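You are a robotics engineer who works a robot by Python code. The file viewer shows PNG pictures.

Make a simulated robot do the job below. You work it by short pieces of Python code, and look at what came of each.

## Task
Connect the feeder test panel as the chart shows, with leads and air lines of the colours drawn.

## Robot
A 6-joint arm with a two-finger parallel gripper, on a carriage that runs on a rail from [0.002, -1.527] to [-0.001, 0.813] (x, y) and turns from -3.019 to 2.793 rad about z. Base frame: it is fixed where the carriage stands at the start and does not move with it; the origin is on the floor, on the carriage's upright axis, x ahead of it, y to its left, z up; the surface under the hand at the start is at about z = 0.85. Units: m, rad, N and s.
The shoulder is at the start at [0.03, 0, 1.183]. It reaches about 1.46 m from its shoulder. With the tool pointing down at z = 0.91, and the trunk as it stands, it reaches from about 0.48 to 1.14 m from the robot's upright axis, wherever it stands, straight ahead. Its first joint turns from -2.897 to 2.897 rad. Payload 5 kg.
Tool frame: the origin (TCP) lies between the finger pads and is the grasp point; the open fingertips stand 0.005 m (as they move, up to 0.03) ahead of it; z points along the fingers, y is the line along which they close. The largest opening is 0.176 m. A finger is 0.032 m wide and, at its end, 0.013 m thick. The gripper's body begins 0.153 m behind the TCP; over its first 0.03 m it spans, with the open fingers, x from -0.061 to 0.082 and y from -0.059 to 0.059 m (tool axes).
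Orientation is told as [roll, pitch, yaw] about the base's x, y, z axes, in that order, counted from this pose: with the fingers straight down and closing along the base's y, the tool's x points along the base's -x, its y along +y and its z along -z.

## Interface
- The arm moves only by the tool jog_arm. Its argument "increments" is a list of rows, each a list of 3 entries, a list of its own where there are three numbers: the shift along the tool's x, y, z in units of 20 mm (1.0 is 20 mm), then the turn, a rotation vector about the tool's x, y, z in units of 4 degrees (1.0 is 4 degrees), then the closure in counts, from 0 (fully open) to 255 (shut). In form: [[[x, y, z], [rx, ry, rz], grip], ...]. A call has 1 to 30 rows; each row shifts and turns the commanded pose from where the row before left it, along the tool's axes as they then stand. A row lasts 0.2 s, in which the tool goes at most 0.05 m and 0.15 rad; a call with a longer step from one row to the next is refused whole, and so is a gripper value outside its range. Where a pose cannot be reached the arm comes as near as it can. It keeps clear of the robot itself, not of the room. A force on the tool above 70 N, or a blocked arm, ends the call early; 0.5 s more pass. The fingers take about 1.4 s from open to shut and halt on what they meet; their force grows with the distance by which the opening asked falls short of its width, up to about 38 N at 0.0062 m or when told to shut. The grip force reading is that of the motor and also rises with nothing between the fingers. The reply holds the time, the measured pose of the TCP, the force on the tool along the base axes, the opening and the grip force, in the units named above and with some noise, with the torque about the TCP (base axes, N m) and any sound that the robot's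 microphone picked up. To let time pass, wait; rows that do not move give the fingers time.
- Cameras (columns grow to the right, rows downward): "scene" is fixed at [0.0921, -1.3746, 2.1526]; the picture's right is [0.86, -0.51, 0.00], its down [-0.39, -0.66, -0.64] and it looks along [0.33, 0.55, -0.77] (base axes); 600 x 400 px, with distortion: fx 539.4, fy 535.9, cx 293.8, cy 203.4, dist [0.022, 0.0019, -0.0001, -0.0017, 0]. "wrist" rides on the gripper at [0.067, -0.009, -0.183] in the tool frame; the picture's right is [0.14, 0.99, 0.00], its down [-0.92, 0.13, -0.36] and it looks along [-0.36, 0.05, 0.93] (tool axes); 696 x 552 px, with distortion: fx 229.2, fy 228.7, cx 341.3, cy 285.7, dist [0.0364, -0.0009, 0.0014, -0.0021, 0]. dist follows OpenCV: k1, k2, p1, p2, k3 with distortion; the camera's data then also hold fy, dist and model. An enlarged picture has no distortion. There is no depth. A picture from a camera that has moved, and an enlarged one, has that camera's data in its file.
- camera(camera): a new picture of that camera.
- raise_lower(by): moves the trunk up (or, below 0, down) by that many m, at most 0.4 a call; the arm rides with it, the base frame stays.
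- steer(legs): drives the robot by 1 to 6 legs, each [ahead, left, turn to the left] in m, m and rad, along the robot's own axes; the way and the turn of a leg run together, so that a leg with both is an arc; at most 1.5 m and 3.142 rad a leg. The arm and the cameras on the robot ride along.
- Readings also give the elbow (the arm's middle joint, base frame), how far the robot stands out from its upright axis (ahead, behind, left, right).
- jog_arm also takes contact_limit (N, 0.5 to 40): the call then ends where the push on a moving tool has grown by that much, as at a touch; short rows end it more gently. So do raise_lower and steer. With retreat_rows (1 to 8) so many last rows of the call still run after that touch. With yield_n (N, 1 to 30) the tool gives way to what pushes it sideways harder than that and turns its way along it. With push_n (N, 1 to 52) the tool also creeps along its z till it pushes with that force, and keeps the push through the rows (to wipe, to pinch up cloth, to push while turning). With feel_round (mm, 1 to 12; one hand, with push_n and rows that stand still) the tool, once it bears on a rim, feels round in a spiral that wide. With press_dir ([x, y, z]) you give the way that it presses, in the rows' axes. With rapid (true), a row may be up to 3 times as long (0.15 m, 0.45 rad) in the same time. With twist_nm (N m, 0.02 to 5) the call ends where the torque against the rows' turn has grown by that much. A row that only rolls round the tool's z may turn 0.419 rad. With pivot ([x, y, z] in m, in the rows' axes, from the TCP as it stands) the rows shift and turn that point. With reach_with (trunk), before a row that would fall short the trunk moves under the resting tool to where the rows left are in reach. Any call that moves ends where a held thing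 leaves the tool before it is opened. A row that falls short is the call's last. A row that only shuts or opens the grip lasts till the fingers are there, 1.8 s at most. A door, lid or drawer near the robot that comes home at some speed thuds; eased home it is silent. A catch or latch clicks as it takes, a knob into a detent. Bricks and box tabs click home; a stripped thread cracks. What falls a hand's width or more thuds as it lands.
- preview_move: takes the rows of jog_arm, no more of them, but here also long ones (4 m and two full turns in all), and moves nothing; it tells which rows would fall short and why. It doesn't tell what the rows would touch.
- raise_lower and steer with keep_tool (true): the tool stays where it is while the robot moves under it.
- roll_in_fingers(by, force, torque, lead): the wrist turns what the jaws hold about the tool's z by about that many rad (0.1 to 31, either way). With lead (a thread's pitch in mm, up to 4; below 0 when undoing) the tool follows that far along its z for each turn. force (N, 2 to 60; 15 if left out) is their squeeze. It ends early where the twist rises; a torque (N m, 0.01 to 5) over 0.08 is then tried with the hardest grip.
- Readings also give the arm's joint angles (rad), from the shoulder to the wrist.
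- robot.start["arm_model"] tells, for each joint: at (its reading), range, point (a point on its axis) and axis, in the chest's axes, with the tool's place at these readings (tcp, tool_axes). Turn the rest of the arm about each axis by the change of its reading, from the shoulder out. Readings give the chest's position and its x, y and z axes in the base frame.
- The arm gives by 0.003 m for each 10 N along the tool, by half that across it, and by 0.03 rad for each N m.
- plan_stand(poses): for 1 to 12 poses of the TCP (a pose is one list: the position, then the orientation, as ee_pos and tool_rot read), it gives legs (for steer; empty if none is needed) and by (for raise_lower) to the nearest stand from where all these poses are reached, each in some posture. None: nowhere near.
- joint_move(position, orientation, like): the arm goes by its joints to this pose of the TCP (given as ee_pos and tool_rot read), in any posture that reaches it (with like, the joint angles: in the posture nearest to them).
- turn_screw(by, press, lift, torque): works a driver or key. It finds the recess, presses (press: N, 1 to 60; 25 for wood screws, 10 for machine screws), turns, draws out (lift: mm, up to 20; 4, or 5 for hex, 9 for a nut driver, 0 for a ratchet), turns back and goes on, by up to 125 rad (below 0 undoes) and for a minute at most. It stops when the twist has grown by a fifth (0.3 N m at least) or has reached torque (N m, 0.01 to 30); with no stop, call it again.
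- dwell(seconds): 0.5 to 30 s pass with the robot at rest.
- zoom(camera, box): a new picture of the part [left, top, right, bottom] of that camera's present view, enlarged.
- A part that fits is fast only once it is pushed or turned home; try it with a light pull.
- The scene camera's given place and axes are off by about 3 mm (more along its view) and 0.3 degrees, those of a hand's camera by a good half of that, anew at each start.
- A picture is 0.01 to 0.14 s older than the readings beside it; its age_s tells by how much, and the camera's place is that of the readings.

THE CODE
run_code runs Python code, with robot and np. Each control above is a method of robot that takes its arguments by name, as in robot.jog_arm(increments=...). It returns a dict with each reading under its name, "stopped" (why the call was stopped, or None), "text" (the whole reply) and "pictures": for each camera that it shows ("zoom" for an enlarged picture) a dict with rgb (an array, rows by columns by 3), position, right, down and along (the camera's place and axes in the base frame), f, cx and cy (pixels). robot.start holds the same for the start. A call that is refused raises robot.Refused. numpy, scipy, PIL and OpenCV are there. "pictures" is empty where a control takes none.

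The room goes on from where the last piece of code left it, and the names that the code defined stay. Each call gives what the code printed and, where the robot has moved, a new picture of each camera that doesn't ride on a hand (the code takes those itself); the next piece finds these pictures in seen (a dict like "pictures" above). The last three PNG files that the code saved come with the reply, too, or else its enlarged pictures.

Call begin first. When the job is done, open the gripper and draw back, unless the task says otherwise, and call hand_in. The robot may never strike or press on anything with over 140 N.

Request:
begin()

```text
The code runs in /workdir/runs/start0.
clock: 0.0
ee_pos: [0.7724, -0.3128, 1.3057]
tool_rot: [0.0, 0.002, -0.001]
contact_force: [0.9, 0.3, 0.0]
wrist_torque: [0.03, 0.0, -0.01]
gripper_width: 0.1758
gripper_force: 0.1
joint angles: [0.4, 0.485, 0.0, 1.389, 0.0, 1.265, -0.4]
elbow: [0.3455, -0.1334, 1.7351]
trunk travel left (down, up): [-0.15, 0.2]
robot x, y, heading: [-0.0046, -0.0008, -0.0]
stands out: [0.833, 0.247, 1.043, 1.757]
chest position: [0.0004, -0.0001, 1.1835]
chest axes: [[1.0, 0.0, 0.0], [0.0, 1.0, 0.0], [0.0, 0.0, 1.0]]
at 0 s; pictures: scene
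```

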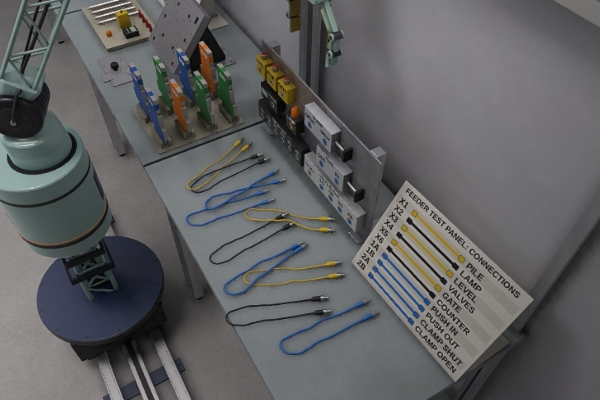

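```python
import numpy as np, json
from PIL import Image
print({k:(v if k!='pictures' else list(v.keys())) for k,v in robot.start.items()})
r=robot.zoom(camera='scene',box=[340,170,550,390])
Image.fromarray(r['pictures']['zoom']['rgb']).save('a.png')
r=robot.zoom(camera='scene',box=[240,30,400,250])
Image.fromarray(r['pictures']['zoom']['rgb']).save('b.png')
r=robot.camera(camera='wrist')
Image.fromarray(r['pictures']['wrist']['rgb']).save('c.png')
print({k:v for k,v in r['pictures']['wrist'].items() if k!='rgb'})
```

```text
{'stopped': None, 'text': 'clock: 0.0\nee_pos: [0.7724, -0.3128, 1.3057]\ntool_rot: [0.0, 0.002, -0.001]\ncontact_force: [0.9, 0.3, 0.0]\nwrist_torque: [0.03, 0.0, -0.01]\ngripper_width: 0.1758\ngripper_force: 0.1\njoint angles: [0.4, 0.485, 0.0, 1.389, 0.0, 1.265, -0.4]\nelbow: [0.3455, -0.1334, 1.7351]\ntrunk travel left (down, up): [-0.15, 0.2]\nrobot x, y, heading: [-0.0046, -0.0008, -0.0]\nstands out: [0.833, 0.247, 1.043, 1.757]\nchest position: [0.0004, -0.0001, 1.1835]\nchest axes: [[1.0, 0.0, 0.0], [0.0, 1.0, 0.0], [0.0, 0.0, 1.0]]', 'clock': 0.0, 'ee_pos': [0.7724, -0.3128, 1.3057], 'tool_rot': [0.0, 0.002, -0.001], 'contact_force': [0.9, 0.3, 0.0], 'wrist_torque': [0.03, 0.0, -0.01], 'gripper_width': 0.1758, 'gripper_force': 0.1, 'joint angles': [0.4, 0.485, 0.0, 1.389, 0.0, 1.265, -0.4], 'elbow': [0.3455, -0.1334, 1.7351], 'trunk travel left (down, up)': [-0.15, 0.2], 'robot x, y, heading': [-0.0046, -0.0008, -0.0], 'stands out': [0.833, 0.247, 1.043, 1.757], 'chest position': [0.0004, -0.0001, 1.1835], 'chest axes': [[1.0, 0.0, 0.0], [0.0, 1.0, 0.0], [0.0, 0.0, 1.0]], 'pictures': ['scene', 'wrist'], 'arm_model': {'at': [0.39968, 0.4859, 0.0, 1.39015, 0.0, 1.26536, -0.39951], 'range': [[-2.86234, 2.86234], [-1.46608, 2.05949], [0.0, 0.0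], [0.03491, 2.56563], [-2.86234, 2.86234], [-2.00713, 2.00713], [-3.00197, 3.00197]], 'point': [[0.03, 0.0, -0.178], [0.03, 0.0, 0.0], [0.1139, -0.0354, 0.1723], [0.3462, -0.1335, 0.5534], [0.4909, -0.1946, 0.551], [0.7719, -0.3133, 0.4549], [0.7719, -0.3133, 0.3849]], 'axis': [[0.0, 0.0, -1.0], [0.389, 0.9212, 0.0], [0.0, 0.0, 0.0], [0.389, 0.9212, 0.0], [0.8786, -0.3711, -0.3006], [0.389, 0.9212, -0.0001], [0.0, -0.0001, -1.0]], 'slides': [False, False, False, False, False, False, False], 'tcp': [0.7719, -0.3134, 0.1219], 'tool_axes': [[-1.0, 0.0, 0.0], [0.0, 1.0, -0.0001], [0.0, -0.0001, -1.0]]}}
{'position': array([ 0.7051, -0.3232,  1.4895]), 'right': array([-1.369e-01,  9.906e-01,  1.000e-04]), 'down': array([0.923 , 0.1275, 0.3631]), 'along': array([ 0.3598,  0.0499, -0.9317]), 'f': 229.2, 'cx': 341.3, 'cy': 285.7, 'fy': 228.7, 'dist': array([ 0.0364, -0.0009,  0.0014, -0.0021,  0.    ]), 'model': 'radial', 'age_s': 0.024}
at 0 s; pictures: a.png, b.png, c.png
```

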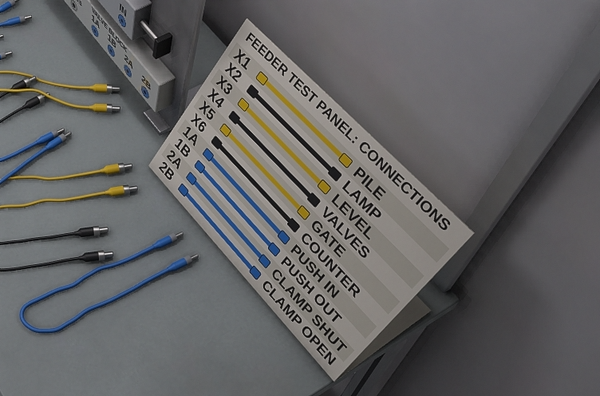

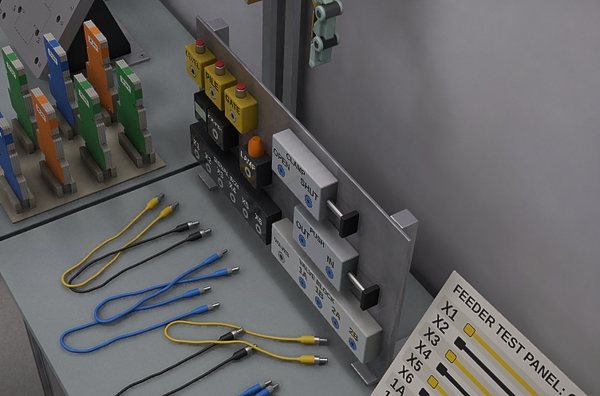

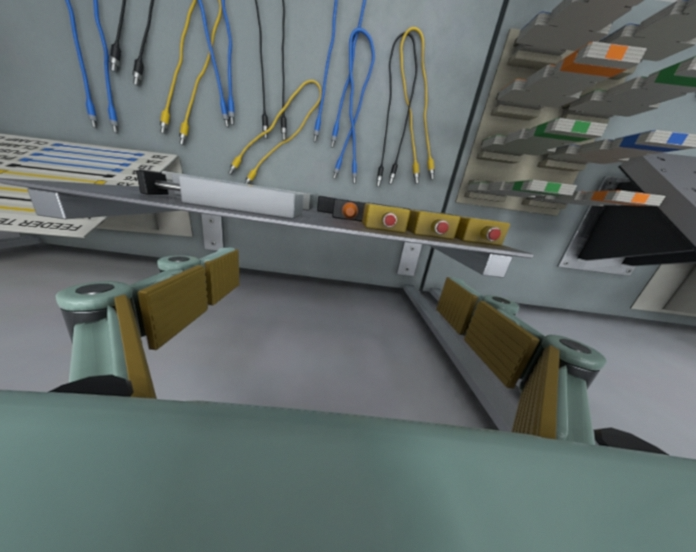

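```python
def save(p,name): Image.fromarray(p['rgb']).save(name)
def zoom(cam,box,name):
    r=robot.zoom(camera=cam,box=box); save(r['pictures']['zoom'],name); return r['pictures']['zoom']
z=zoom('scene',[170,130,320,250],'a.png'); print(z['rgb'].shape, {k:v for k,v in z.items() if k!='rgb'})
zoom('scene',[200,230,400,370],'b.png')
zoom('scene',[360,185,510,335],'c.png')
```

```text
(396, 600, 3) {'position': array([ 0.0921, -1.3746,  2.1526]), 'right': array([ 0.8625, -0.5061,  0.    ]), 'down': array([-0.3879, -0.6612, -0.6421]), 'along': array([ 0.325 ,  0.5538, -0.7666]), 'f': 1767.4, 'cx': 459.3, 'cy': 241.9, 'age_s': 0.04}
at 0 s; pictures: a.png, b.png, c.png
```

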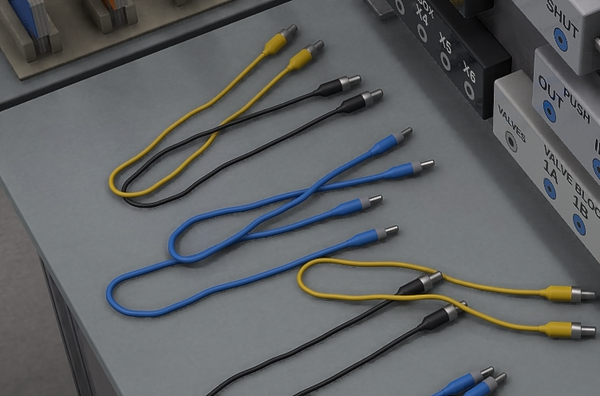

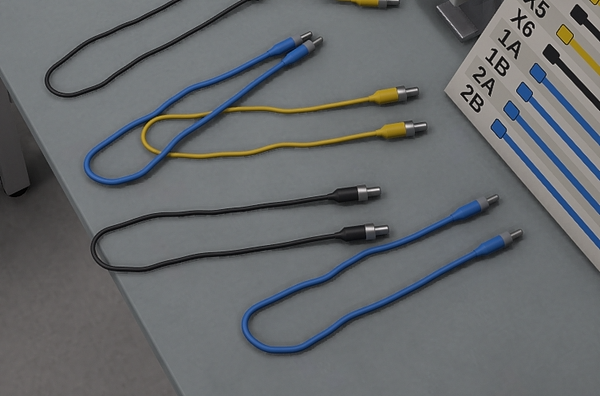

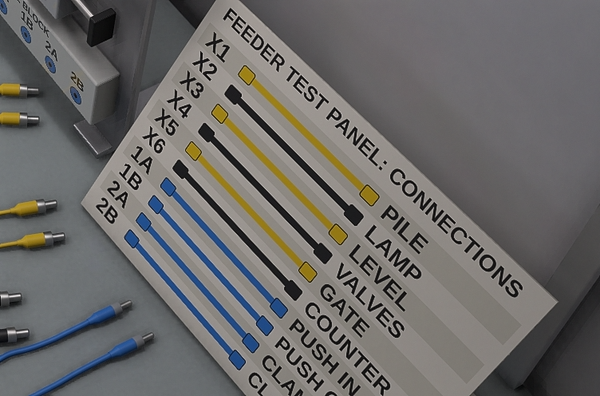

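```python
import cv2
from scipy.spatial.transform import Rotation as Rot
R0=np.diag([-1.,1,-1])
def R_of(rpy): return Rot.from_euler('xyz',rpy).as_matrix()@R0
def rpy_of(R): return Rot.from_matrix(R@R0.T).as_euler('xyz')
def ray(p,u,v):
    f=p['f']; fy=p.get('fy',f)
    if 'dist' in p and p['dist'] is not None:
        K=np.array([[f,0,p['cx']],[0,fy,p['cy']],[0,0,1.]])
        x,y=cv2.undistortPoints(np.array([[[u,v]]],float),K,np.array(p['dist'],float))[0,0]
    else: x,y=(u-p['cx'])/f,(v-p['cy'])/fy
    d=np.array(p['right'])*x+np.array(p['down'])*y+np.array(p['along'])
    return np.array(p['position'],float),d/np.linalg.norm(d)
def onplane(p,u,v,ax,val):
    o,d=ray(p,u,v); return o+d*(val-o[ax])/d[ax]
def proj(p,X):
    X=np.atleast_2d(X)-np.array(p['position'])
    c=np.stack([X@np.array(p['right']),X@np.array(p['down']),X@np.array(p['along'])],1)
    f=p['f']; fy=p.get('fy',f)
    K=np.array([[f,0,p['cx']],[0,fy,p['cy']],[0,0,1.]])
    d=np.array(p['dist'],float) if 'dist' in p else np.zeros(5)
    return cv2.projectPoints(c,np.zeros(3),np.zeros(3),K,d)[0][:,0]
def tri(obs):
    A=np.zeros((3,3));b=np.zeros(3);rs=[]
    for p,u,v in obs:
        o,d=ray(p,u,v);M=np.eye(3)-np.outer(d,d);A+=M;b+=M@o;rs.append((o,M))
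    X=np.linalg.solve(A,b); return X,[round(float(np.linalg.norm(M@(X-o))),4) for o,M in rs]
np.set_printoptions(precision=4,suppress=True,linewidth=160)
S=robot.start['pictures']['scene'];W=robot.start['pictures']['wrist']
for n,uv in dict(y1=(243,138),b=(378,315),loop=(280,345),edge=(145,165),edge2=(270,398),foot=(355,238),foot2=(268,128),chart1=(353,262),chart2=(455,381)).items(): print(n,onplane(S,*uv,2,0.85))
print(tri([(S,243,138),(W,433,180)]))
print(tri([(S,378,315),(W,95,128)]))
print(tri([(S,283,80),(W,390,218)]))
print(tri([(S,263,57),(W,493,232)]))
```

```text
y1 [ 0.6431 -0.0839  0.85  ]
b [ 0.6404 -0.8866  0.85  ]
loop [ 0.3715 -0.8287  0.85  ]
edge [ 0.3009 -0.0368  0.85  ]
edge2 [ 0.2835 -0.9358  0.85  ]
foot [ 0.7334 -0.6433  0.85  ]
foot2 [ 0.7438 -0.0824  0.85  ]
chart1 [ 0.6794 -0.7116  0.85  ]
chart2 [ 0.6964 -1.1291  0.85  ]
(array([ 0.6369, -0.1039,  0.868 ]), [0.0023, 0.0023])
(array([ 0.6435, -0.8883,  0.8518]), [0.0039, 0.0039])
(array([ 0.7184, -0.2549,  1.1822]), [0.0047, 0.0047])
(array([ 0.7219, -0.1172,  1.1771]), [0.0006, 0.0006])
at 0 s; pictures: none, as the robot has not moved
```

```python
AM=robot.start['arm_model']
q0=np.array(AM['at']);AX=np.array(AM['axis']);PT=np.array(AM['point']);RG=np.array(AM['range'])
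def fk(q,pts=False):
    R=np.eye(3);t=np.zeros(3);P=[]
    for i in range(7):
        P.append(R@PT[i]+t)
        if i==2: continue
        Ri=Rot.from_rotvec(AX[i]/np.linalg.norm(AX[i])*(q[i]-q0[i])).as_matrix()
        t=R@(PT[i]-Ri@PT[i])+t; R=R@Ri
    p=R@np.array(AM['tcp'])+t; Rt=R@np.array(AM['tool_axes']).T
    return (p,Rt,P) if pts else (p,Rt)
from scipy.optimize import least_squares
idx=[0,1,3,4,5,6]
def ik(p,R,chest,qi):
    def f(x):
        q=np.zeros(7);q[idx]=x;pp,RR=fk(q)
        return np.r_[pp+chest-p,0.3*Rot.from_matrix(RR@R.T).as_rotvec()]
    x0=np.clip(np.array(qi)[idx],RG[idx,0]+1e-3,RG[idx,1]-1e-3)
    s=least_squares(f,x0,bounds=(RG[idx,0],RG[idx,1]));q=np.zeros(7);q[idx]=s.x
    return q,np.linalg.norm(s.fun)
for pit in (-30,-45,-60):
  for dz in (0,0.2):
    for dy in (0,-0.3,-0.5):
        out=[]
        for p in ([0.58,0,0.86],[0.62,0,0.93],[0.6,0,1.15]):
            q,e=ik(np.array(p)+[0,dy,0],R_of([0,np.radians(pit),0]),np.array([0,0,1.1835+dz]),q0)
            out.append((np.round(q[idx],2).tolist(),round(e,3)))
        print(pit,dz,dy,out)
```

```text
-30 0 0 [([-0.0, 0.74, 2.57, 0.0, -0.6, 0.0], np.float64(0.039)), ([-0.0, 0.6, 2.57, 0.0, -0.52, 0.0], np.float64(0.01)), ([-0.0, 0.13, 2.49, -0.02, 0.0, 0.02], np.float64(0.0))]
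-30 0 -0.3 [([0.68, 0.74, 2.4, 2.33, 0.49, -3.0], np.float64(0.026)), ([0.62, 0.63, 2.39, 2.39, 0.43, -2.98], np.float64(0.0)), ([0.64, 0.25, 2.3, 1.1, 0.34, -1.64], np.float64(0.0))]
-30 0 -0.5 [([0.92, 0.8, 2.15, 1.91, 0.43, -2.78], np.float64(0.0)), ([0.87, 0.71, 2.1, 1.62, 0.39, -2.42], np.float64(0.0)), ([0.89, 0.41, 2.01, 0.86, 0.54, -1.6], np.float64(0.0))]
-30 0.2 0 [([-0.0, 1.24, 2.54, 0.0, -1.17, 0.0], np.float64(0.0)), ([-0.0, 1.06, 2.53, 0.0, -0.98, 0.0], np.float64(0.0)), ([-0.0, 0.54, 2.57, 0.0, -0.43, 0.0], np.float64(0.022))]
-30 0.2 -0.3 [([0.66, 1.16, 2.35, -0.43, -0.84, -0.3], np.float64(0.0)), ([0.62, 1.02, 2.34, -0.46, -0.71, -0.19], np.float64(0.0)), ([0.64, 0.59, 2.42, 2.34, 0.43, -2.95], np.float64(0.0))]
-30 0.2 -0.5 [([0.92, 1.13, 2.06, -0.86, -0.55, -0.07], np.float64(0.0)), ([0.87, 1.02, 2.05, 2.15, 0.48, -3.0], np.float64(0.002)), ([0.89, 0.67, 2.12, 1.56, 0.4, -2.38], np.float64(0.0))]
-45 0 0 [([-0.0, 0.82, 2.57, 0.0, -0.83, 0.0], np.float64(0.093)), ([-0.0, 0.65, 2.57, 0.0, -0.72, 0.0], np.float64(0.065)), ([-0.0, 0.13, 2.57, 0.0, -0.26, -0.0], np.float64(0.033))]
-45 0 -0.3 [([0.79, 0.8, 2.42, 2.22, 0.75, -3.0], np.float64(0.061)), ([0.72, 0.69, 2.44, 2.3, 0.73, -3.0], np.float64(0.033)), ([0.73, 0.27, 2.45, 1.96, 0.54, -2.58], np.float64(0.0))]
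-45 0 -0.5 [([1.01, 0.87, 2.2, 2.02, 0.74, -3.0], np.float64(0.012)), ([0.95, 0.77, 2.19, 2.01, 0.69, -2.91], np.float64(0.0)), ([0.98, 0.43, 2.14, 1.48, 0.63, -2.27], np.float64(0.0))]
-45 0.2 0 [([-0.0, 1.43, 2.57, 0.0, -1.64, 0.0], np.float64(0.013)), ([-0.0, 1.22, 2.57, 0.0, -1.41, 0.0], np.float64(0.022)), ([-0.0, 0.58, 2.57, 0.0, -0.61, -0.0], np.float64(0.078))]
-45 0.2 -0.3 [([0.76, 1.29, 2.39, -0.55, -1.22, -0.39], np.float64(0.0)), ([0.7, 1.14, 2.41, -0.53, -1.12, -0.29], np.float64(0.0)), ([0.75, 0.65, 2.47, 2.27, 0.73, -3.0], np.float64(0.031))]
-45 0.2 -0.5 [([1.03, 1.19, 1.99, 1.98, 0.76, -3.0], np.float64(0.046)), ([0.97, 1.09, 2.04, 2.05, 0.75, -3.0], np.float64(0.029)), ([0.98, 0.73, 2.22, 1.97, 0.69, -2.89], np.float64(0.0))]
-60 0 0 [([-0.01, 1.39, 2.57, 0.01, -2.0, 0.01], np.float64(0.134)), ([-0.0, 0.78, 2.57, 0.0, -1.04, 0.0], np.float64(0.114)), ([-0.0, 0.16, 2.57, 0.0, -0.41, -0.0], np.float64(0.091))]
-60 0 -0.3 [([0.89, 0.89, 2.41, 2.11, 0.99, -3.0], np.float64(0.099)), ([0.81, 0.77, 2.44, 2.21, 0.99, -3.0], np.float64(0.07)), ([0.82, 0.37, 2.57, 2.21, 0.91, -2.95], np.float64(0.005))]
-60 0 -0.5 [([1.1, 0.96, 2.17, 1.93, 1.0, -3.0], np.float64(0.041)), ([1.03, 0.86, 2.2, 2.02, 0.99, -3.0], np.float64(0.019)), ([1.06, 0.5, 2.25, 1.83, 0.89, -2.69], np.float64(0.0))]
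-60 0.2 0 [([-0.0, 1.59, 2.56, 0.0, -2.01, 0.0], np.float64(0.015)), ([-0.0, 1.47, 2.57, 0.0, -1.96, 0.0], np.float64(0.022)), ([-0.0, 0.68, 2.57, 0.0, -0.87, -0.0], np.float64(0.131))]
-60 0.2 -0.3 [([0.85, 1.44, 2.36, -0.71, -1.52, -0.48], np.float64(0.0)), ([0.78, 1.29, 2.41, -0.66, -1.47, -0.39], np.float64(0.0)), ([0.85, 0.73, 2.48, 2.17, 0.98, -3.0], np.float64(0.069))]
-60 0.2 -0.5 [([1.09, 1.33, 2.07, -0.98, -1.18, -0.25], np.float64(0.0)), ([1.03, 1.22, 2.11, -0.95, -1.15, -0.17], np.float64(0.0)), ([1.06, 0.82, 2.23, 1.99, 0.99, -3.0], np.float64(0.017))]
at 0 s; pictures: none, as the robot has not moved
```

```python
qn=np.array([0.8,1.0,0,2.3,-0.8,-1.0,-0.3])
for pit in (-30,-45,-60):
  for dz in (0.1,0.2):
    for dy in (-0.3,-0.4,-0.5):
        out=[]
        for p in ([0.58,0,0.86],[0.66,0,0.93],[0.6,0,1.15],[0.45,0,0.86]):
            q,e=ik(np.array(p)+[0,dy,0],R_of([0,np.radians(pit),0]),np.array([0,0,1.1835+dz]),qn)
            out.append((np.round(q[idx],1).tolist(),round(float(e),3)))
        print(pit,dz,dy,out)
ST=robot.start
def upd(r):
    global ST
    if 'ee_pos' in r: ST=r
    return r
def show(r=None):
    r=r or ST
    print('t',r['clock'],'p',r['ee_pos'],'rot',r['tool_rot'],'F',r['contact_force'],'w',r['gripper_width'],'gf',r['gripper_force'],'q',r['joint angles'],'stop',r['stopped'])
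r=upd(robot.raise_lower(by=0.19)); print(r['text']); print(r.keys())
```

```text
-30 0.1 -0.3 [([0.7, 1.0, 2.4, -0.5, -0.7, -0.2], 0.0), ([0.6, 0.8, 2.3, -0.6, -0.5, -0.0], 0.0), ([0.6, 0.4, 2.4, -1.3, -0.3, 0.7], 0.0), ([0.9, 1.0, 2.6, -0.6, -0.8, -0.4], 0.018)]
-30 0.1 -0.4 [([0.8, 1.0, 2.3, -0.7, -0.6, -0.1], 0.0), ([0.7, 0.8, 2.2, -0.9, -0.4, 0.2], 0.0), ([0.8, 0.5, 2.2, -1.7, -0.4, 1.0], 0.0), ([1.0, 1.0, 2.5, -0.7, -0.7, -0.4], 0.0)]
-30 0.1 -0.5 [([0.9, 1.0, 2.1, -1.0, -0.5, 0.1], 0.0), ([0.8, 0.9, 2.0, -1.2, -0.4, 0.5], 0.0), ([0.9, 0.5, 2.1, -2.0, -0.4, 1.2], 0.0), ([1.1, 1.0, 2.3, -1.0, -0.6, -0.1], 0.0)]
-30 0.2 -0.3 [([0.7, 1.2, 2.4, -0.4, -0.8, -0.3], 0.0), ([0.6, 1.0, 2.3, -0.5, -0.6, -0.1], 0.0), ([0.6, 0.6, 2.4, -0.8, -0.4, 0.2], 0.0), ([0.9, 1.2, 2.5, -0.5, -1.0, -0.5], 0.0)]
-30 0.2 -0.4 [([0.8, 1.1, 2.2, -0.6, -0.7, -0.2], 0.0), ([0.7, 1.0, 2.1, -0.7, -0.5, -0.0], 0.0), ([0.8, 0.6, 2.3, -1.2, -0.4, 0.4], 0.0), ([1.0, 1.2, 2.4, -0.6, -0.8, -0.5], 0.0)]
-30 0.2 -0.5 [([0.9, 1.1, 2.1, -0.9, -0.6, -0.1], 0.0), ([0.8, 1.0, 2.0, -1.0, -0.4, 0.2], 0.0), ([0.9, 0.7, 2.1, -1.6, -0.4, 0.8], 0.0), ([1.1, 1.1, 2.2, -0.9, -0.6, -0.3], 0.0)]
-45 0.1 -0.3 [([0.8, 1.1, 2.5, -0.6, -1.1, -0.3], 0.0), ([0.7, 0.9, 2.4, -0.6, -1.0, -0.2], 0.0), ([0.7, 0.5, 2.5, -0.9, -0.7, 0.2], 0.0), ([1.1, 1.2, 2.6, -0.8, -1.1, -0.5], 0.03)]
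-45 0.1 -0.4 [([0.9, 1.1, 2.3, -0.7, -1.0, -0.3], 0.0), ([0.8, 0.9, 2.3, -0.8, -0.8, -0.1], 0.0), ([0.9, 0.5, 2.4, -1.1, -0.6, 0.3], 0.0), ([1.1, 1.1, 2.5, -0.8, -1.0, -0.5], 0.0)]
-45 0.1 -0.5 [([1.0, 1.0, 2.2, -0.9, -0.8, -0.1], 0.0), ([0.9, 0.9, 2.1, -1.0, -0.7, 0.1], 0.0), ([1.0, 0.6, 2.2, -1.4, -0.6, 0.5], 0.0), ([1.2, 1.1, 2.3, -1.0, -0.9, -0.3], 0.0)]
-45 0.2 -0.3 [([0.8, 1.3, 2.4, -0.5, -1.2, -0.4], 0.0), ([0.7, 1.1, 2.3, -0.5, -1.1, -0.2], 0.0), ([0.7, 0.7, 2.5, -0.7, -0.9, -0.1], 0.0), ([1.0, 1.4, 2.5, -0.7, -1.3, -0.7], 0.0)]
-45 0.2 -0.4 [([0.9, 1.2, 2.3, -0.7, -1.0, -0.3], 0.0), ([0.8, 1.1, 2.2, -0.7, -0.9, -0.2], 0.0), ([0.9, 0.7, 2.4, -0.9, -0.8, 0.1], 0.0), ([1.1, 1.3, 2.4, -0.8, -1.1, -0.5], 0.0)]
-45 0.2 -0.5 [([1.0, 1.2, 2.1, -0.9, -0.9, -0.2], 0.0), ([0.9, 1.1, 2.1, -0.9, -0.8, -0.0], 0.0), ([1.0, 0.7, 2.2, -1.2, -0.7, 0.3], 0.0), ([1.2, 1.2, 2.2, -1.0, -0.9, -0.4], 0.0)]
-60 0.1 -0.3 [([0.9, 1.3, 2.5, -0.7, -1.5, -0.5], 0.0), ([0.7, 1.1, 2.5, -0.6, -1.4, -0.3], 0.0), ([0.8, 0.6, 2.6, -0.9, -1.0, 0.0], 0.019), ([1.2, 1.4, 2.6, -1.0, -1.4, -0.7], 0.017)]
-60 0.1 -0.4 [([1.0, 1.2, 2.3, -0.9, -1.3, -0.3], 0.0), ([0.9, 1.1, 2.3, -0.8, -1.2, -0.2], 0.0), ([1.0, 0.6, 2.5, -1.0, -1.0, 0.1], 0.0), ([1.3, 1.2, 2.5, -1.0, -1.3, -0.5], 0.0)]
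-60 0.1 -0.5 [([1.1, 1.2, 2.2, -1.0, -1.2, -0.2], 0.0), ([1.0, 1.0, 2.1, -0.9, -1.1, -0.0], 0.0), ([1.1, 0.7, 2.3, -1.2, -1.0, 0.2], 0.0), ([1.3, 1.2, 2.3, -1.2, -1.2, -0.3], 0.0)]
-60 0.2 -0.3 [([0.9, 1.4, 2.4, -0.7, -1.5, -0.5], 0.0), ([0.7, 1.3, 2.4, -0.6, -1.4, -0.3], 0.0), ([0.8, 0.8, 2.6, -0.8, -1.2, -0.2], 0.017), ([1.2, 1.5, 2.5, -0.9, -1.5, -0.8], 0.0)]
-60 0.2 -0.4 [([1.0, 1.4, 2.2, -0.8, -1.3, -0.4], 0.0), ([0.9, 1.2, 2.2, -0.8, -1.3, -0.2], 0.0), ([1.0, 0.8, 2.5, -0.9, -1.1, -0.1], 0.0), ([1.3, 1.4, 2.3, -1.0, -1.3, -0.6], 0.0)]
-60 0.2 -0.5 [([1.1, 1.3, 2.1, -1.0, -1.2, -0.2], 0.0), ([1.0, 1.2, 2.1, -0.9, -1.1, -0.1], 0.0), ([1.1, 0.8, 2.3, -1.1, -1.0, 0.0], 0.0), ([1.3, 1.4, 2.2, -1.1, -1.2, -0.4], 0.0)]
clock: 1.8
ee_pos: [0.7712, -0.3128, 1.3903]
tool_rot: [0.002, 0.008, -0.001]
contact_force: [0.0, 0.7, 0.1]
wrist_torque: [0.02, 0.01, 0.0]
gripper_width: 0.1758
gripper_force: 0.1
joint angles: [0.398, 0.485, 0.0, 1.386, -0.002, 1.279, -0.398]
elbow: [0.3467, -0.1347, 1.8188]
the forearm leant on something, up to 132 N
trunk travel left (down, up): [-0.233, 0.117]
robot x, y, heading: [-0.0045, -0.001, -0.0]
stands out: [0.833, 0.247, 1.043, 1.757]
chest position: [-0.0012, 0.0007, 1.2655]
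chest axes: [[1.0, 0.0001, 0.0], [-0.0001, 1.0, 0.0], [0.0, 0.0, 1.0]]
hardest press of base, trunk or arm so far: 123 N
stops so far: 1
stopped: the arm was blocked (forearm on something outside, ahead, 1.81 m up); the commanded pose is now the measured one
dict_keys(['stopped', 'text', 'clock', 'ee_pos', 'tool_rot', 'contact_force', 'wrist_torque', 'gripper_width', 'gripper_force', 'joint angles', 'elbow', 'the forearm leant on something, up to 132 N', 'trunk travel left (down, up)', 'robot x, y, heading', 'stands out', 'chest position', 'chest axes', 'hardest press of base, trunk or arm so far', 'stops so far', 'pictures'])
at 2 s; hardest press of base, trunk or arm so far: 123 N; pictures: scene
```

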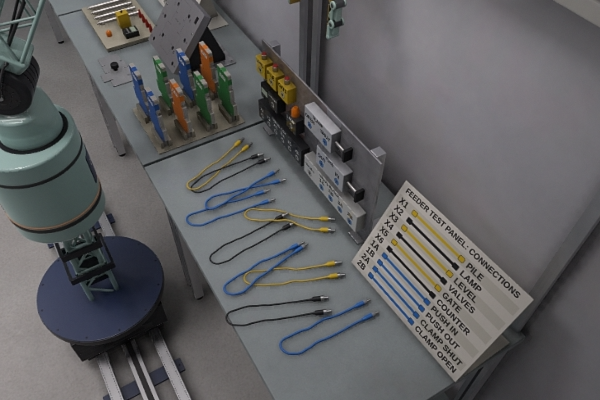

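```python
r=upd(robot.raise_lower(by=-0.09)); print(r['text'])
r=robot.camera(camera='scene'); save(r['pictures']['scene'],'a.png')
zoom('scene',[400,0,600,133],'b.png')
zoom('scene',[200,0,400,133],'c.png')
```

```text
clock: 3.5
ee_pos: [0.7696, -0.3124, 1.3003]
tool_rot: [0.002, 0.006, -0.001]
contact_force: [0.7, 0.5, -0.4]
wrist_torque: [0.01, 0.03, -0.04]
gripper_width: 0.1758
gripper_force: 0.0
joint angles: [0.398, 0.485, 0.0, 1.388, -0.002, 1.276, -0.398]
elbow: [0.3465, -0.1333, 1.7302]
trunk travel left (down, up): [-0.143, 0.207]
robot x, y, heading: [-0.0046, -0.0008, -0.0]
stands out: [0.833, 0.247, 1.043, 1.757]
chest position: [0.0004, 0.0007, 1.1776]
chest axes: [[1.0, 0.0, -0.0001], [0.0, 1.0, 0.0], [0.0001, 0.0, 1.0]]
hardest press of base, trunk or arm so far: 123 N
stops so far: 1
at 3 s; hardest press of base, trunk or arm so far: 123 N; pictures: scene, a.png, b.png, c.png
```

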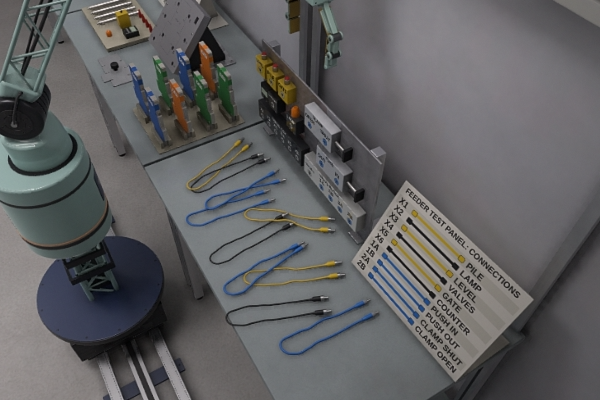

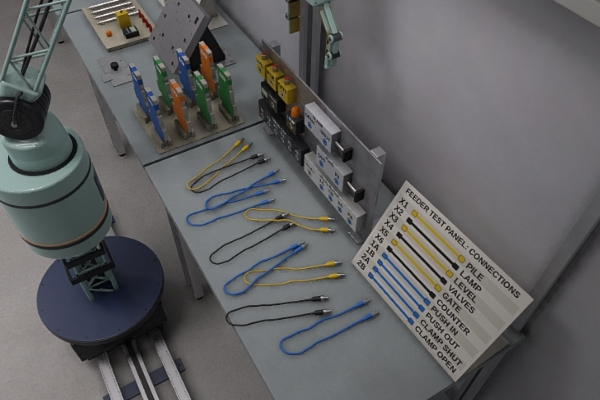

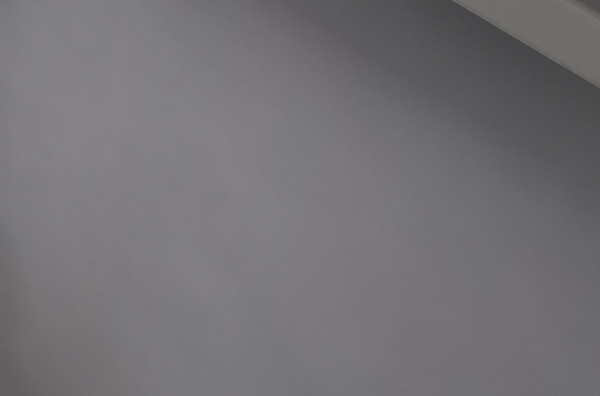

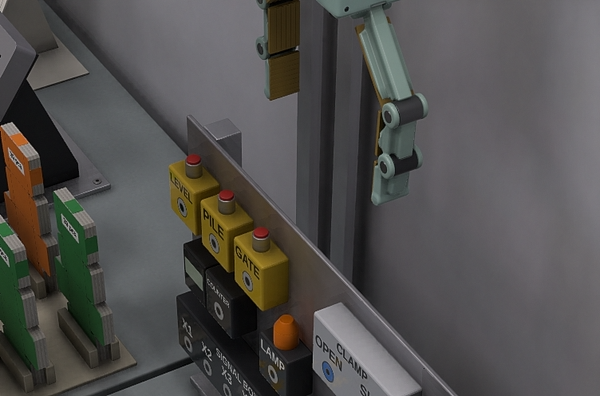

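```python
S=robot.camera(camera='scene')['pictures']['scene']
for z in (1.78,1.81,1.85):
    print(z,onplane(S,551,0,2,z),onplane(S,600,29,2,z))
q=np.array([0.398, 0.485, 0.0, 1.386, -0.002, 1.279, -0.398]);print(np.array(fk(q,True)[2])+[0,0,1.2655])
for dz in (0,0.05,0.1):
  for dy in (-0.45,-0.55):
    for pit,p in ((-45,[0.58,0,0.86]),(-45,[0.66,0,0.93]),(-45,[0.6,0,1.15]),(-45,[0.55,0,1.25]),(-70,[0.55,0,1.15])):
        q,e=ik(np.array(p)+[0,dy,0],R_of([0,np.radians(pit),0]),np.array([0,0,1.1835+dz]),qn)
        P=np.array(fk(q,True)[2])+[0,0,1.1835+dz]
        print(dz,dy,pit,p,np.round(q[idx],2),round(e,3),'elbow',P[3].round(2),'fa',P[4].round(2),'wr',P[5].round(2))
```

```text
1.78 [ 0.7173 -0.9747  1.78  ] [ 0.7161 -1.0536  1.78  ]
1.81 [ 0.667  -1.0069  1.81  ] [ 0.6659 -1.0794  1.81  ]
1.85 [ 0.5999 -1.0498  1.85  ] [ 0.5989 -1.1139  1.85  ]
[[ 0.03    0.      1.0875]
 [ 0.03    0.      1.2655]
 [ 0.1138 -0.0352  1.4379]
 [ 0.346  -0.1328  1.8192]
 [ 0.4908 -0.1936  1.8176]
 [ 0.7724 -0.3121  1.723 ]
 [ 0.7718 -0.3119  1.653 ]]
0 -0.45 -45 [0.58, 0, 0.86] [ 0.96  0.87  2.32 -0.92 -0.81 -0.05] 0.0 elbow [ 0.33 -0.43  1.57] fa [ 0.35 -0.46  1.41] wr [ 0.34 -0.45  1.1 ]
0 -0.45 -45 [0.66, 0, 0.93] [ 0.85  0.76  2.22 -0.99 -0.69  0.19] 0.0 elbow [ 0.35 -0.36  1.62] fa [ 0.39 -0.41  1.48] wr [ 0.42 -0.45  1.17]
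0 -0.45 -45 [0.6, 0, 1.15] [ 0.93  0.38  2.23 -1.56 -0.6   0.79] 0.0 elbow [ 0.2  -0.23  1.77] fa [ 0.27 -0.32  1.66] wr [ 0.36 -0.45  1.39]
0 -0.45 -45 [0.55, 0, 1.25] [ 1.01  0.22  2.19 -1.87 -0.68  1.11] 0.0 elbow [ 0.13 -0.16  1.81] fa [ 0.2  -0.27  1.72] wr [ 0.31 -0.45  1.49]
0 -0.45 -70 [0.55, 0, 1.15] [ 1.14  0.53  2.43 -1.2  -1.15  0.17] 0.0 elbow [ 0.18 -0.34  1.72] fa [ 0.21 -0.4   1.58] wr [ 0.24 -0.45  1.26]
0 -0.55 -45 [0.58, 0, 0.86] [ 1.05  0.89  2.13 -1.16 -0.73  0.15] 0.0 elbow [ 0.29 -0.46  1.56] fa [ 0.33 -0.52  1.41] wr [ 0.34 -0.55  1.1 ]
0 -0.55 -45 [0.66, 0, 0.93] [ 0.95  0.8   2.05 -1.25 -0.65  0.4 ] 0.0 elbow [ 0.32 -0.4   1.6 ] fa [ 0.37 -0.47  1.47] wr [ 0.42 -0.55  1.17]
0 -0.55 -45 [0.6, 0, 1.15] [ 1.02  0.47  2.05 -1.75 -0.66  0.94] 0.0 elbow [ 0.2  -0.29  1.74] fa [ 0.27 -0.39  1.65] wr [ 0.36 -0.55  1.39]
0 -0.55 -45 [0.55, 0, 1.25] [ 1.09  0.33  2.02 -1.98 -0.76  1.17] 0.0 elbow [ 0.15 -0.22  1.78] fa [ 0.21 -0.35  1.71] wr [ 0.31 -0.55  1.49]
0 -0.55 -70 [0.55, 0, 1.15] [ 1.21  0.59  2.24 -1.34 -1.13  0.32] 0.0 elbow [ 0.17 -0.37  1.7 ] fa [ 0.2  -0.46  1.57] wr [ 0.24 -0.55  1.26]
0.05 -0.45 -45 [0.58, 0, 0.86] [ 0.96  0.96  2.3  -0.87 -0.86 -0.13] 0.0 elbow [ 0.35 -0.46  1.57] fa [ 0.37 -0.48  1.41] wr [ 0.34 -0.45  1.1 ]
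0.05 -0.45 -45 [0.66, 0, 0.93] [ 0.85  0.85  2.22 -0.92 -0.73  0.09] 0.0 elbow [ 0.37 -0.39  1.63] fa [ 0.41 -0.43  1.48] wr [ 0.42 -0.45  1.17]
0.05 -0.45 -45 [0.6, 0, 1.15] [ 0.93  0.46  2.26 -1.4  -0.61  0.61] 0.0 elbow [ 0.23 -0.26  1.8 ] fa [ 0.29 -0.35  1.68] wr [ 0.36 -0.45  1.39]
0.05 -0.45 -45 [0.55, 0, 1.25] [ 1.01  0.28  2.25 -1.73 -0.65  0.93] 0.0 elbow [ 0.15 -0.19  1.84] fa [ 0.22 -0.29  1.75] wr [ 0.31 -0.45  1.49]
0.05 -0.45 -70 [0.55, 0, 1.15] [ 1.14  0.63  2.45 -1.16 -1.2   0.06] 0.0 elbow [ 0.21 -0.38  1.73] fa [ 0.23 -0.43  1.58] wr [ 0.24 -0.45  1.26]
0.05 -0.55 -45 [0.58, 0, 0.86] [ 1.05  0.97  2.11 -1.1  -0.76  0.07] 0.0 elbow [ 0.31 -0.49  1.56] fa [ 0.34 -0.53  1.41] wr [ 0.34 -0.55  1.1 ]
0.05 -0.55 -45 [0.66, 0, 0.93] [ 0.95  0.88  2.04 -1.17 -0.67  0.29] 0.0 elbow [ 0.34 -0.43  1.61] fa [ 0.38 -0.49  1.48] wr [ 0.42 -0.55  1.17]
0.05 -0.55 -45 [0.6, 0, 1.15] [ 1.02  0.53  2.08 -1.63 -0.65  0.79] 0.0 elbow [ 0.22 -0.32  1.77] fa [ 0.28 -0.41  1.66] wr [ 0.36 -0.55  1.39]
0.05 -0.55 -45 [0.55, 0, 1.25] [ 1.09  0.38  2.07 -1.88 -0.72  1.03] 0.0 elbow [ 0.16 -0.25  1.82] fa [ 0.22 -0.37  1.73] wr [ 0.31 -0.55  1.49]
0.05 -0.55 -70 [0.55, 0, 1.15] [ 1.21  0.67  2.25 -1.3  -1.15  0.23] 0.0 elbow [ 0.19 -0.41  1.71] fa [ 0.21 -0.48  1.58] wr [ 0.24 -0.55  1.26]
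0.1 -0.45 -45 [0.58, 0, 0.86] [ 0.96  1.05  2.26 -0.84 -0.89 -0.18] 0.0 elbow [ 0.37 -0.48  1.57] fa [ 0.38 -0.5   1.41] wr [ 0.34 -0.45  1.1 ]
0.1 -0.45 -45 [0.66, 0, 0.93] [ 0.85  0.93  2.2  -0.86 -0.78  0.01] 0.0 elbow [ 0.39 -0.41  1.64] fa [ 0.42 -0.45  1.49] wr [ 0.42 -0.45  1.17]
0.1 -0.45 -45 [0.6, 0, 1.15] [ 0.93  0.54  2.29 -1.26 -0.64  0.43] 0.0 elbow [ 0.25 -0.3   1.82] fa [ 0.31 -0.37  1.69] wr [ 0.36 -0.45  1.39]
0.1 -0.45 -45 [0.55, 0, 1.25] [ 1.01  0.35  2.29 -1.58 -0.64  0.74] 0.0 elbow [ 0.17 -0.23  1.88] fa [ 0.23 -0.32  1.77] wr [ 0.31 -0.45  1.49]
0.1 -0.45 -70 [0.55, 0, 1.15] [ 1.14  0.73  2.45 -1.13 -1.24 -0.04] 0.0 elbow [ 0.23 -0.43  1.74] fa [ 0.24 -0.46  1.58] wr [ 0.24 -0.45  1.26]
0.1 -0.55 -45 [0.58, 0, 0.86] [ 1.05  1.05  2.08 -1.05 -0.78  0.  ] 0.0 elbow [ 0.32 -0.51  1.57] fa [ 0.34 -0.55  1.42] wr [ 0.34 -0.55  1.1 ]
0.1 -0.55 -45 [0.66, 0, 0.93] [ 0.95  0.95  2.02 -1.1  -0.7   0.21] 0.0 elbow [ 0.35 -0.45  1.62] fa [ 0.39 -0.51  1.48] wr [ 0.42 -0.55  1.17]
0.1 -0.55 -45 [0.6, 0, 1.15] [ 1.02  0.6   2.11 -1.51 -0.65  0.64] 0.0 elbow [ 0.24 -0.35  1.79] fa [ 0.29 -0.44  1.68] wr [ 0.36 -0.55  1.39]
0.1 -0.55 -45 [0.55, 0, 1.25] [ 1.09  0.44  2.11 -1.77 -0.7   0.88] 0.0 elbow [ 0.18 -0.28  1.85] fa [ 0.23 -0.39  1.75] wr [ 0.31 -0.55  1.49]
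0.1 -0.55 -70 [0.55, 0, 1.15] [ 1.21  0.76  2.25 -1.26 -1.18  0.14] 0.0 elbow [ 0.2  -0.45  1.72] fa [ 0.22 -0.51  1.58] wr [ 0.24 -0.55  1.26]
at 3 s; hardest press of base, trunk or arm so far: 123 N; pictures: none, as the robot has not moved
```

```python
GRIP=0
def pose():
    return np.array(ST['ee_pos'],float),R_of(ST['tool_rot'])
def arm_pts(q,chest):
    p,R,P=fk(q,True);P=np.array(P)+chest
    pts=[P[1]+(P[3]-P[1])*s for s in np.linspace(0,1,6)]+[P[4]]+[P[4]+(P[5]-P[4])*s for s in np.linspace(0,1,5)]
    return np.array(pts)
def overhead_ok(q,chest):
    pts=arm_pts(q,chest)
    d=np.hypot(np.maximum(0,0.64-pts[:,0]),np.maximum(0,1.80-pts[:,2]))
    return d.min()
def check_path(poses):
    q=np.array(ST['joint angles'],float);ch=np.array(ST['chest position'],float)
    for p,R in poses:
        qq,e=ik(p,R,ch,q)
        if e>0.003: raise RuntimeError(f'unreachable {p} e={e} q={qq}')
        if np.abs(qq-q).max()>0.6: raise RuntimeError(f'joint jump {p} {q} {qq}')
        if overhead_ok(qq,ch)<0.11: raise RuntimeError(f'overhead {p} {overhead_ok(qq,ch)}')
        q=qq
    return q
def rows_to(p0,Ra,p1,Rb,step,astep,grip):
    rv=Rot.from_matrix(Ra.T@Rb).as_rotvec()
    n=int(max(1,np.ceil(np.linalg.norm(p1-p0)/step),np.ceil(np.linalg.norm(rv)/astep)))
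    rows=[];poses=[];Rc=Ra
    for i in range(n):
        rows.append([(Rc.T@(p1-p0)/n/0.02).tolist(),(np.degrees(rv)/n/4).tolist(),int(grip)])
        Rc=Rc@Rot.from_rotvec(rv/n).as_matrix();poses.append((p0+(p1-p0)*(i+1)/n,Rc))
    return rows,poses
def path(wps,step=0.025,astep=0.07,grip=None,check=True,**kw):
    global GRIP
    if grip is not None: GRIP=int(grip)
    p,R=pose();rows=[];poses=[]
    for w in wps:
        p1=np.array(w[0],float) if w[0] is not None else p; R1=w[1] if w[1] is not None else R
        a,b=rows_to(p,R,p1,R1,step,astep,GRIP);rows+=a;poses+=b;p,R=p1,R1
    if check: check_path(poses[::2]+poses[-1:])
    for i in range(0,len(rows),30):
        r=upd(robot.jog_arm(increments=rows[i:i+30],**kw))
        if r['stopped']: print('STOPPED:',r['stopped']); break
    odd=[l for l in r['text'].split('\n') if any(k in l for k in('sound','heard','leant','short','click','thud'))]
    if odd: print(odd)
    return r
def goto(p=None,R=None,**kw): return path([(p,R)],**kw)
def T(pit,yaw=0,roll=0): return R_of(np.radians([roll,-pit,yaw]))
def wcam(name=None):
    p=robot.camera(camera='wrist')['pictures']['wrist']
    if name: save(p,name)
    return p
print(overhead_ok(np.array(ST['joint angles']),np.array(ST['chest position'])))
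r=goto([0.56,-0.40,1.27],T(0),check=False,step=0.02); print(r['text']); print(r['pictures'].keys())
W1=wcam('a.png')
```

```text
0.11847355905356999
clock: 6.3
ee_pos: [0.5616, -0.3986, 1.2712]
tool_rot: [0.007, 0.002, 0.0]
contact_force: [0.6, 0.6, 0.2]
wrist_torque: [-0.03, 0.04, 0.01]
gripper_width: 0.1758
gripper_force: 0.2
joint angles: [0.646, 0.291, 0.0, 1.773, 0.002, 1.082, -0.646]
elbow: [0.2129, -0.138, 1.7875]
joints allow a turn about the tool's z of: [3.665, -2.269]
trunk travel left (down, up): [-0.143, 0.207]
robot x, y, heading: [-0.0046, -0.0008, -0.0]
stands out: [0.631, 0.247, 1.043, 1.757]
chest position: [0.0004, 0.0008, 1.1775]
chest axes: [[1.0, 0.0001, -0.0001], [-0.0001, 1.0, -0.0001], [0.0001, 0.0001, 1.0]]
hardest press of base, trunk or arm so far: 123 N
stops so far: 1
dict_keys([])
at 6 s; hardest press of base, trunk or arm so far: 123 N; pictures: scene, a.png
```

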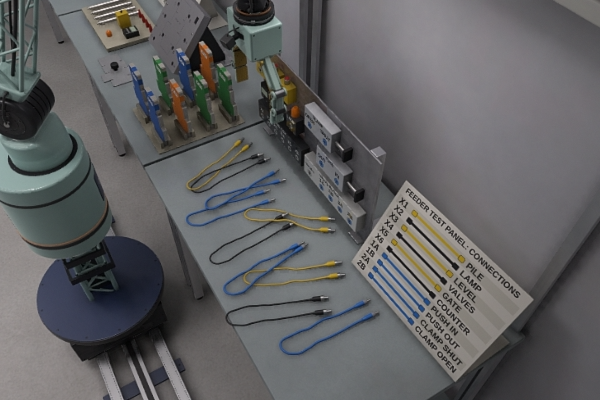

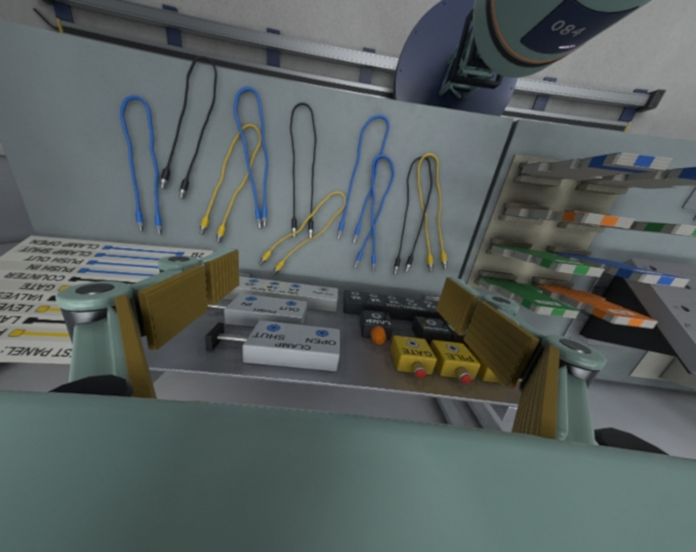

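```python
ZA=zoom('wrist',[100,50,330,280],'a.png'); print(ZA['rgb'].shape,{k:v for k,v in ZA.items() if k!='rgb'})
ZB=zoom('wrist',[250,90,470,290],'b.png')
ZC=zoom('wrist',[340,215,460,300],'c.png');print(ZC['f'])
```

```text
(549, 696, 3) {'position': array([ 0.4948, -0.4089,  1.4535]), 'right': array([-0.1374,  0.9905,  0.0053]), 'down': array([0.9242, 0.1263, 0.3604]), 'along': array([ 0.3563,  0.0544, -0.9328]), 'f': 563.4, 'cx': 645.3, 'cy': 563.0, 'age_s': 0.022}
1338.3
at 6 s; hardest press of base, trunk or arm so far: 123 N; pictures: a.png, b.png, c.png
```

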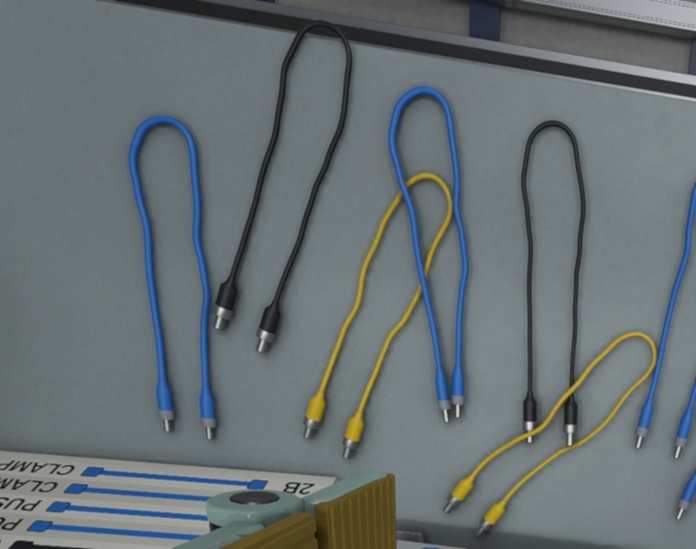

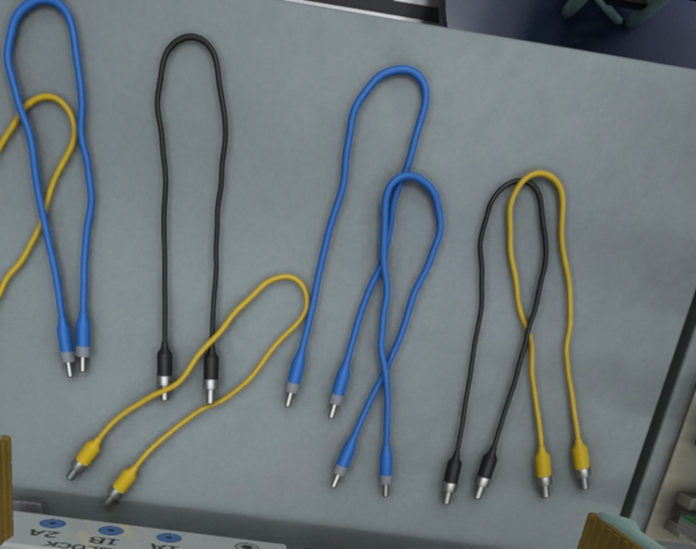

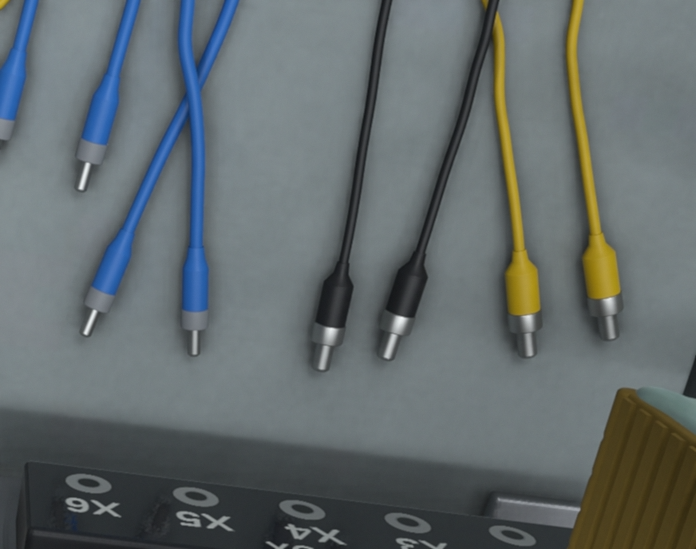

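```python
ch=np.array(ST['chest position']);qa=np.array(ST['joint angles'])
pt=np.array([0.52,-0.45,1.2]);qb,e=ik(pt,T(45),ch,qn);print(qb,e)
for s in np.linspace(0,1,11):
    q=qa+(qb-qa)*s;p,R=fk(q);print(round(s,1),(p+ch).round(3),R[:,2].round(2),round(overhead_ok(q,ch),2))
def ortho(p,ax,val,r1,r2,res=0.0005,name=None,grid=0.02,marks=()):
    # ax=2: top view, picture right=-y, up=+x ; ax=0: front view, right=-y, up=+z ; r1=(ymin,ymax), r2=(xmin,xmax) or z
    ys=np.arange(r1[1],r1[0],-res);vs=np.arange(r2[1],r2[0],-res)
    Y,V=np.meshgrid(ys,vs)
    X=np.stack([V,Y,np.full_like(Y,val)],-1) if ax==2 else np.stack([np.full_like(Y,val),Y,V],-1)
    Xc=X-np.array(p['position']);zc=Xc@np.array(p['along']);x=Xc@np.array(p['right'])/zc;y=Xc@np.array(p['down'])/zc
    if 'dist' in p:
        k1,k2,p1,p2,k3=p['dist'];r2_=x*x+y*y;g=1+k1*r2_+k2*r2_**2
        x,y=x*g+2*p1*x*y+p2*(r2_+2*x*x),y*g+p1*(r2_+2*y*y)+2*p2*x*y
    u=x*p['f']+p['cx'];v=y*p.get('fy',p['f'])+p['cy'];u[zc<=0]=-9
    im=cv2.remap(p['rgb'],u.astype('f4'),v.astype('f4'),cv2.INTER_CUBIC)
    if name:
        o=im.copy()
        if grid:
            g=o.copy()
            for yy in np.arange(np.ceil(r1[0]/grid),np.floor(r1[1]/grid)+1)*grid:
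                c=int(round((r1[1]-yy)/res));cv2.line(g,(c,0),(c,o.shape[0]),(255,255,255),1);cv2.putText(o,f'{yy:.2f}',(c+2,12),0,0.35,(255,0,0),1);cv2.putText(g,f'{yy:.2f}',(c+2,12),0,0.35,(255,0,0),1)
            for vv in np.arange(np.ceil(r2[0]/grid),np.floor(r2[1]/grid)+1)*grid:
                c=int(round((r2[1]-vv)/res));cv2.line(g,(0,c),(o.shape[1],c),(255,255,255),1);cv2.putText(o,f'{vv:.2f}',(2,c-2),0,0.35,(255,0,0),1);cv2.putText(g,f'{vv:.2f}',(2,c-2),0,0.35,(255,0,0),1)
            o=cv2.addWeighted(o,0.75,g,0.25,0)
        for m in marks:
            cv2.drawMarker(o,(int(round((r1[1]-m[1])/res)),int(round((r2[1]-m[0 if ax==2 else 2])/res))),(255,0,0),cv2.MARKER_CROSS,9,1)
        Image.fromarray(o).save(name)
    return im
ortho(W1,2,0.856,(-1.0,0.0),(0.25,0.75),0.001,'a.png',0.05);
```

```text
[ 1.0576  0.2586  0.      2.2688 -1.7687 -0.6795  0.9254] 2.1982197409674397e-11
0.0 [ 0.561 -0.398  1.271] [-0.  0. -1.] 0.21
0.1 [ 0.541 -0.477  1.258] [ 0.01 -0.19 -0.98] 0.23
0.2 [ 0.527 -0.545  1.255] [ 0.05 -0.35 -0.93] 0.26
0.3 [ 0.521 -0.598  1.258] [ 0.12 -0.48 -0.87] 0.29
0.4 [ 0.523 -0.633  1.263] [ 0.2  -0.56 -0.8 ] 0.32
0.5 [ 0.53  -0.648  1.264] [ 0.31 -0.59 -0.74] 0.34
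0.6 [ 0.54  -0.644  1.261] [ 0.43 -0.57 -0.71] 0.37
0.7 [ 0.548 -0.62   1.251] [ 0.54 -0.49 -0.69] 0.39
0.8 [ 0.55  -0.578  1.235] [ 0.63 -0.36 -0.69] 0.42
0.9 [ 0.542 -0.52   1.217] [ 0.69 -0.2  -0.7 ] 0.44
1.0 [ 0.52 -0.45  1.2 ] [ 0.71 -0.   -0.71] 0.46
at 6 s; hardest press of base, trunk or arm so far: 123 N; pictures: a.png
```

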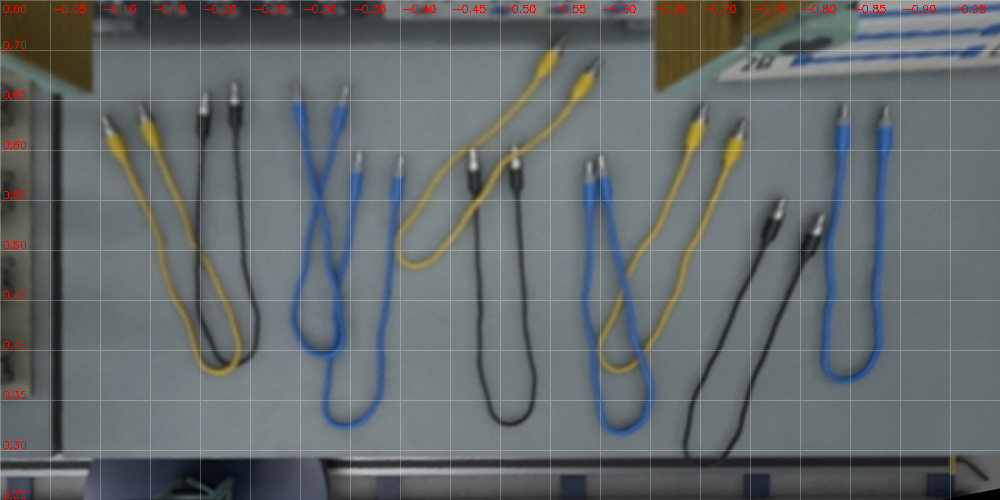

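```python
r=upd(robot.joint_move(position=pt.tolist(),orientation=rpy_of(T(45)).tolist(),like=qb.tolist()));print(r['text'])
wcam('a.png');
```

```text
clock: 11.9
ee_pos: [0.5197, -0.4488, 1.2006]
tool_rot: [-0.004, -0.782, -0.001]
contact_force: [0.2, -0.2, -0.5]
wrist_torque: [0.03, -0.01, -0.01]
gripper_width: 0.1758
gripper_force: 0.0
joint angles: [1.054, 0.255, 0.0, 2.271, -1.766, -0.674, 0.927]
elbow: [0.1332, -0.1781, 1.7954]
trunk travel left (down, up): [-0.143, 0.207]
robot x, y, heading: [-0.0046, -0.0008, -0.0]
stands out: [0.535, 0.247, 1.043, 1.757]
chest position: [0.0004, 0.0006, 1.1775]
chest axes: [[1.0, 0.0, -0.0001], [0.0, 1.0, 0.0001], [0.0001, -0.0001, 1.0]]
hardest press of base, trunk or arm so far: 123 N
stops so far: 1
at 12 s; hardest press of base, trunk or arm so far: 123 N; pictures: scene, a.png
```

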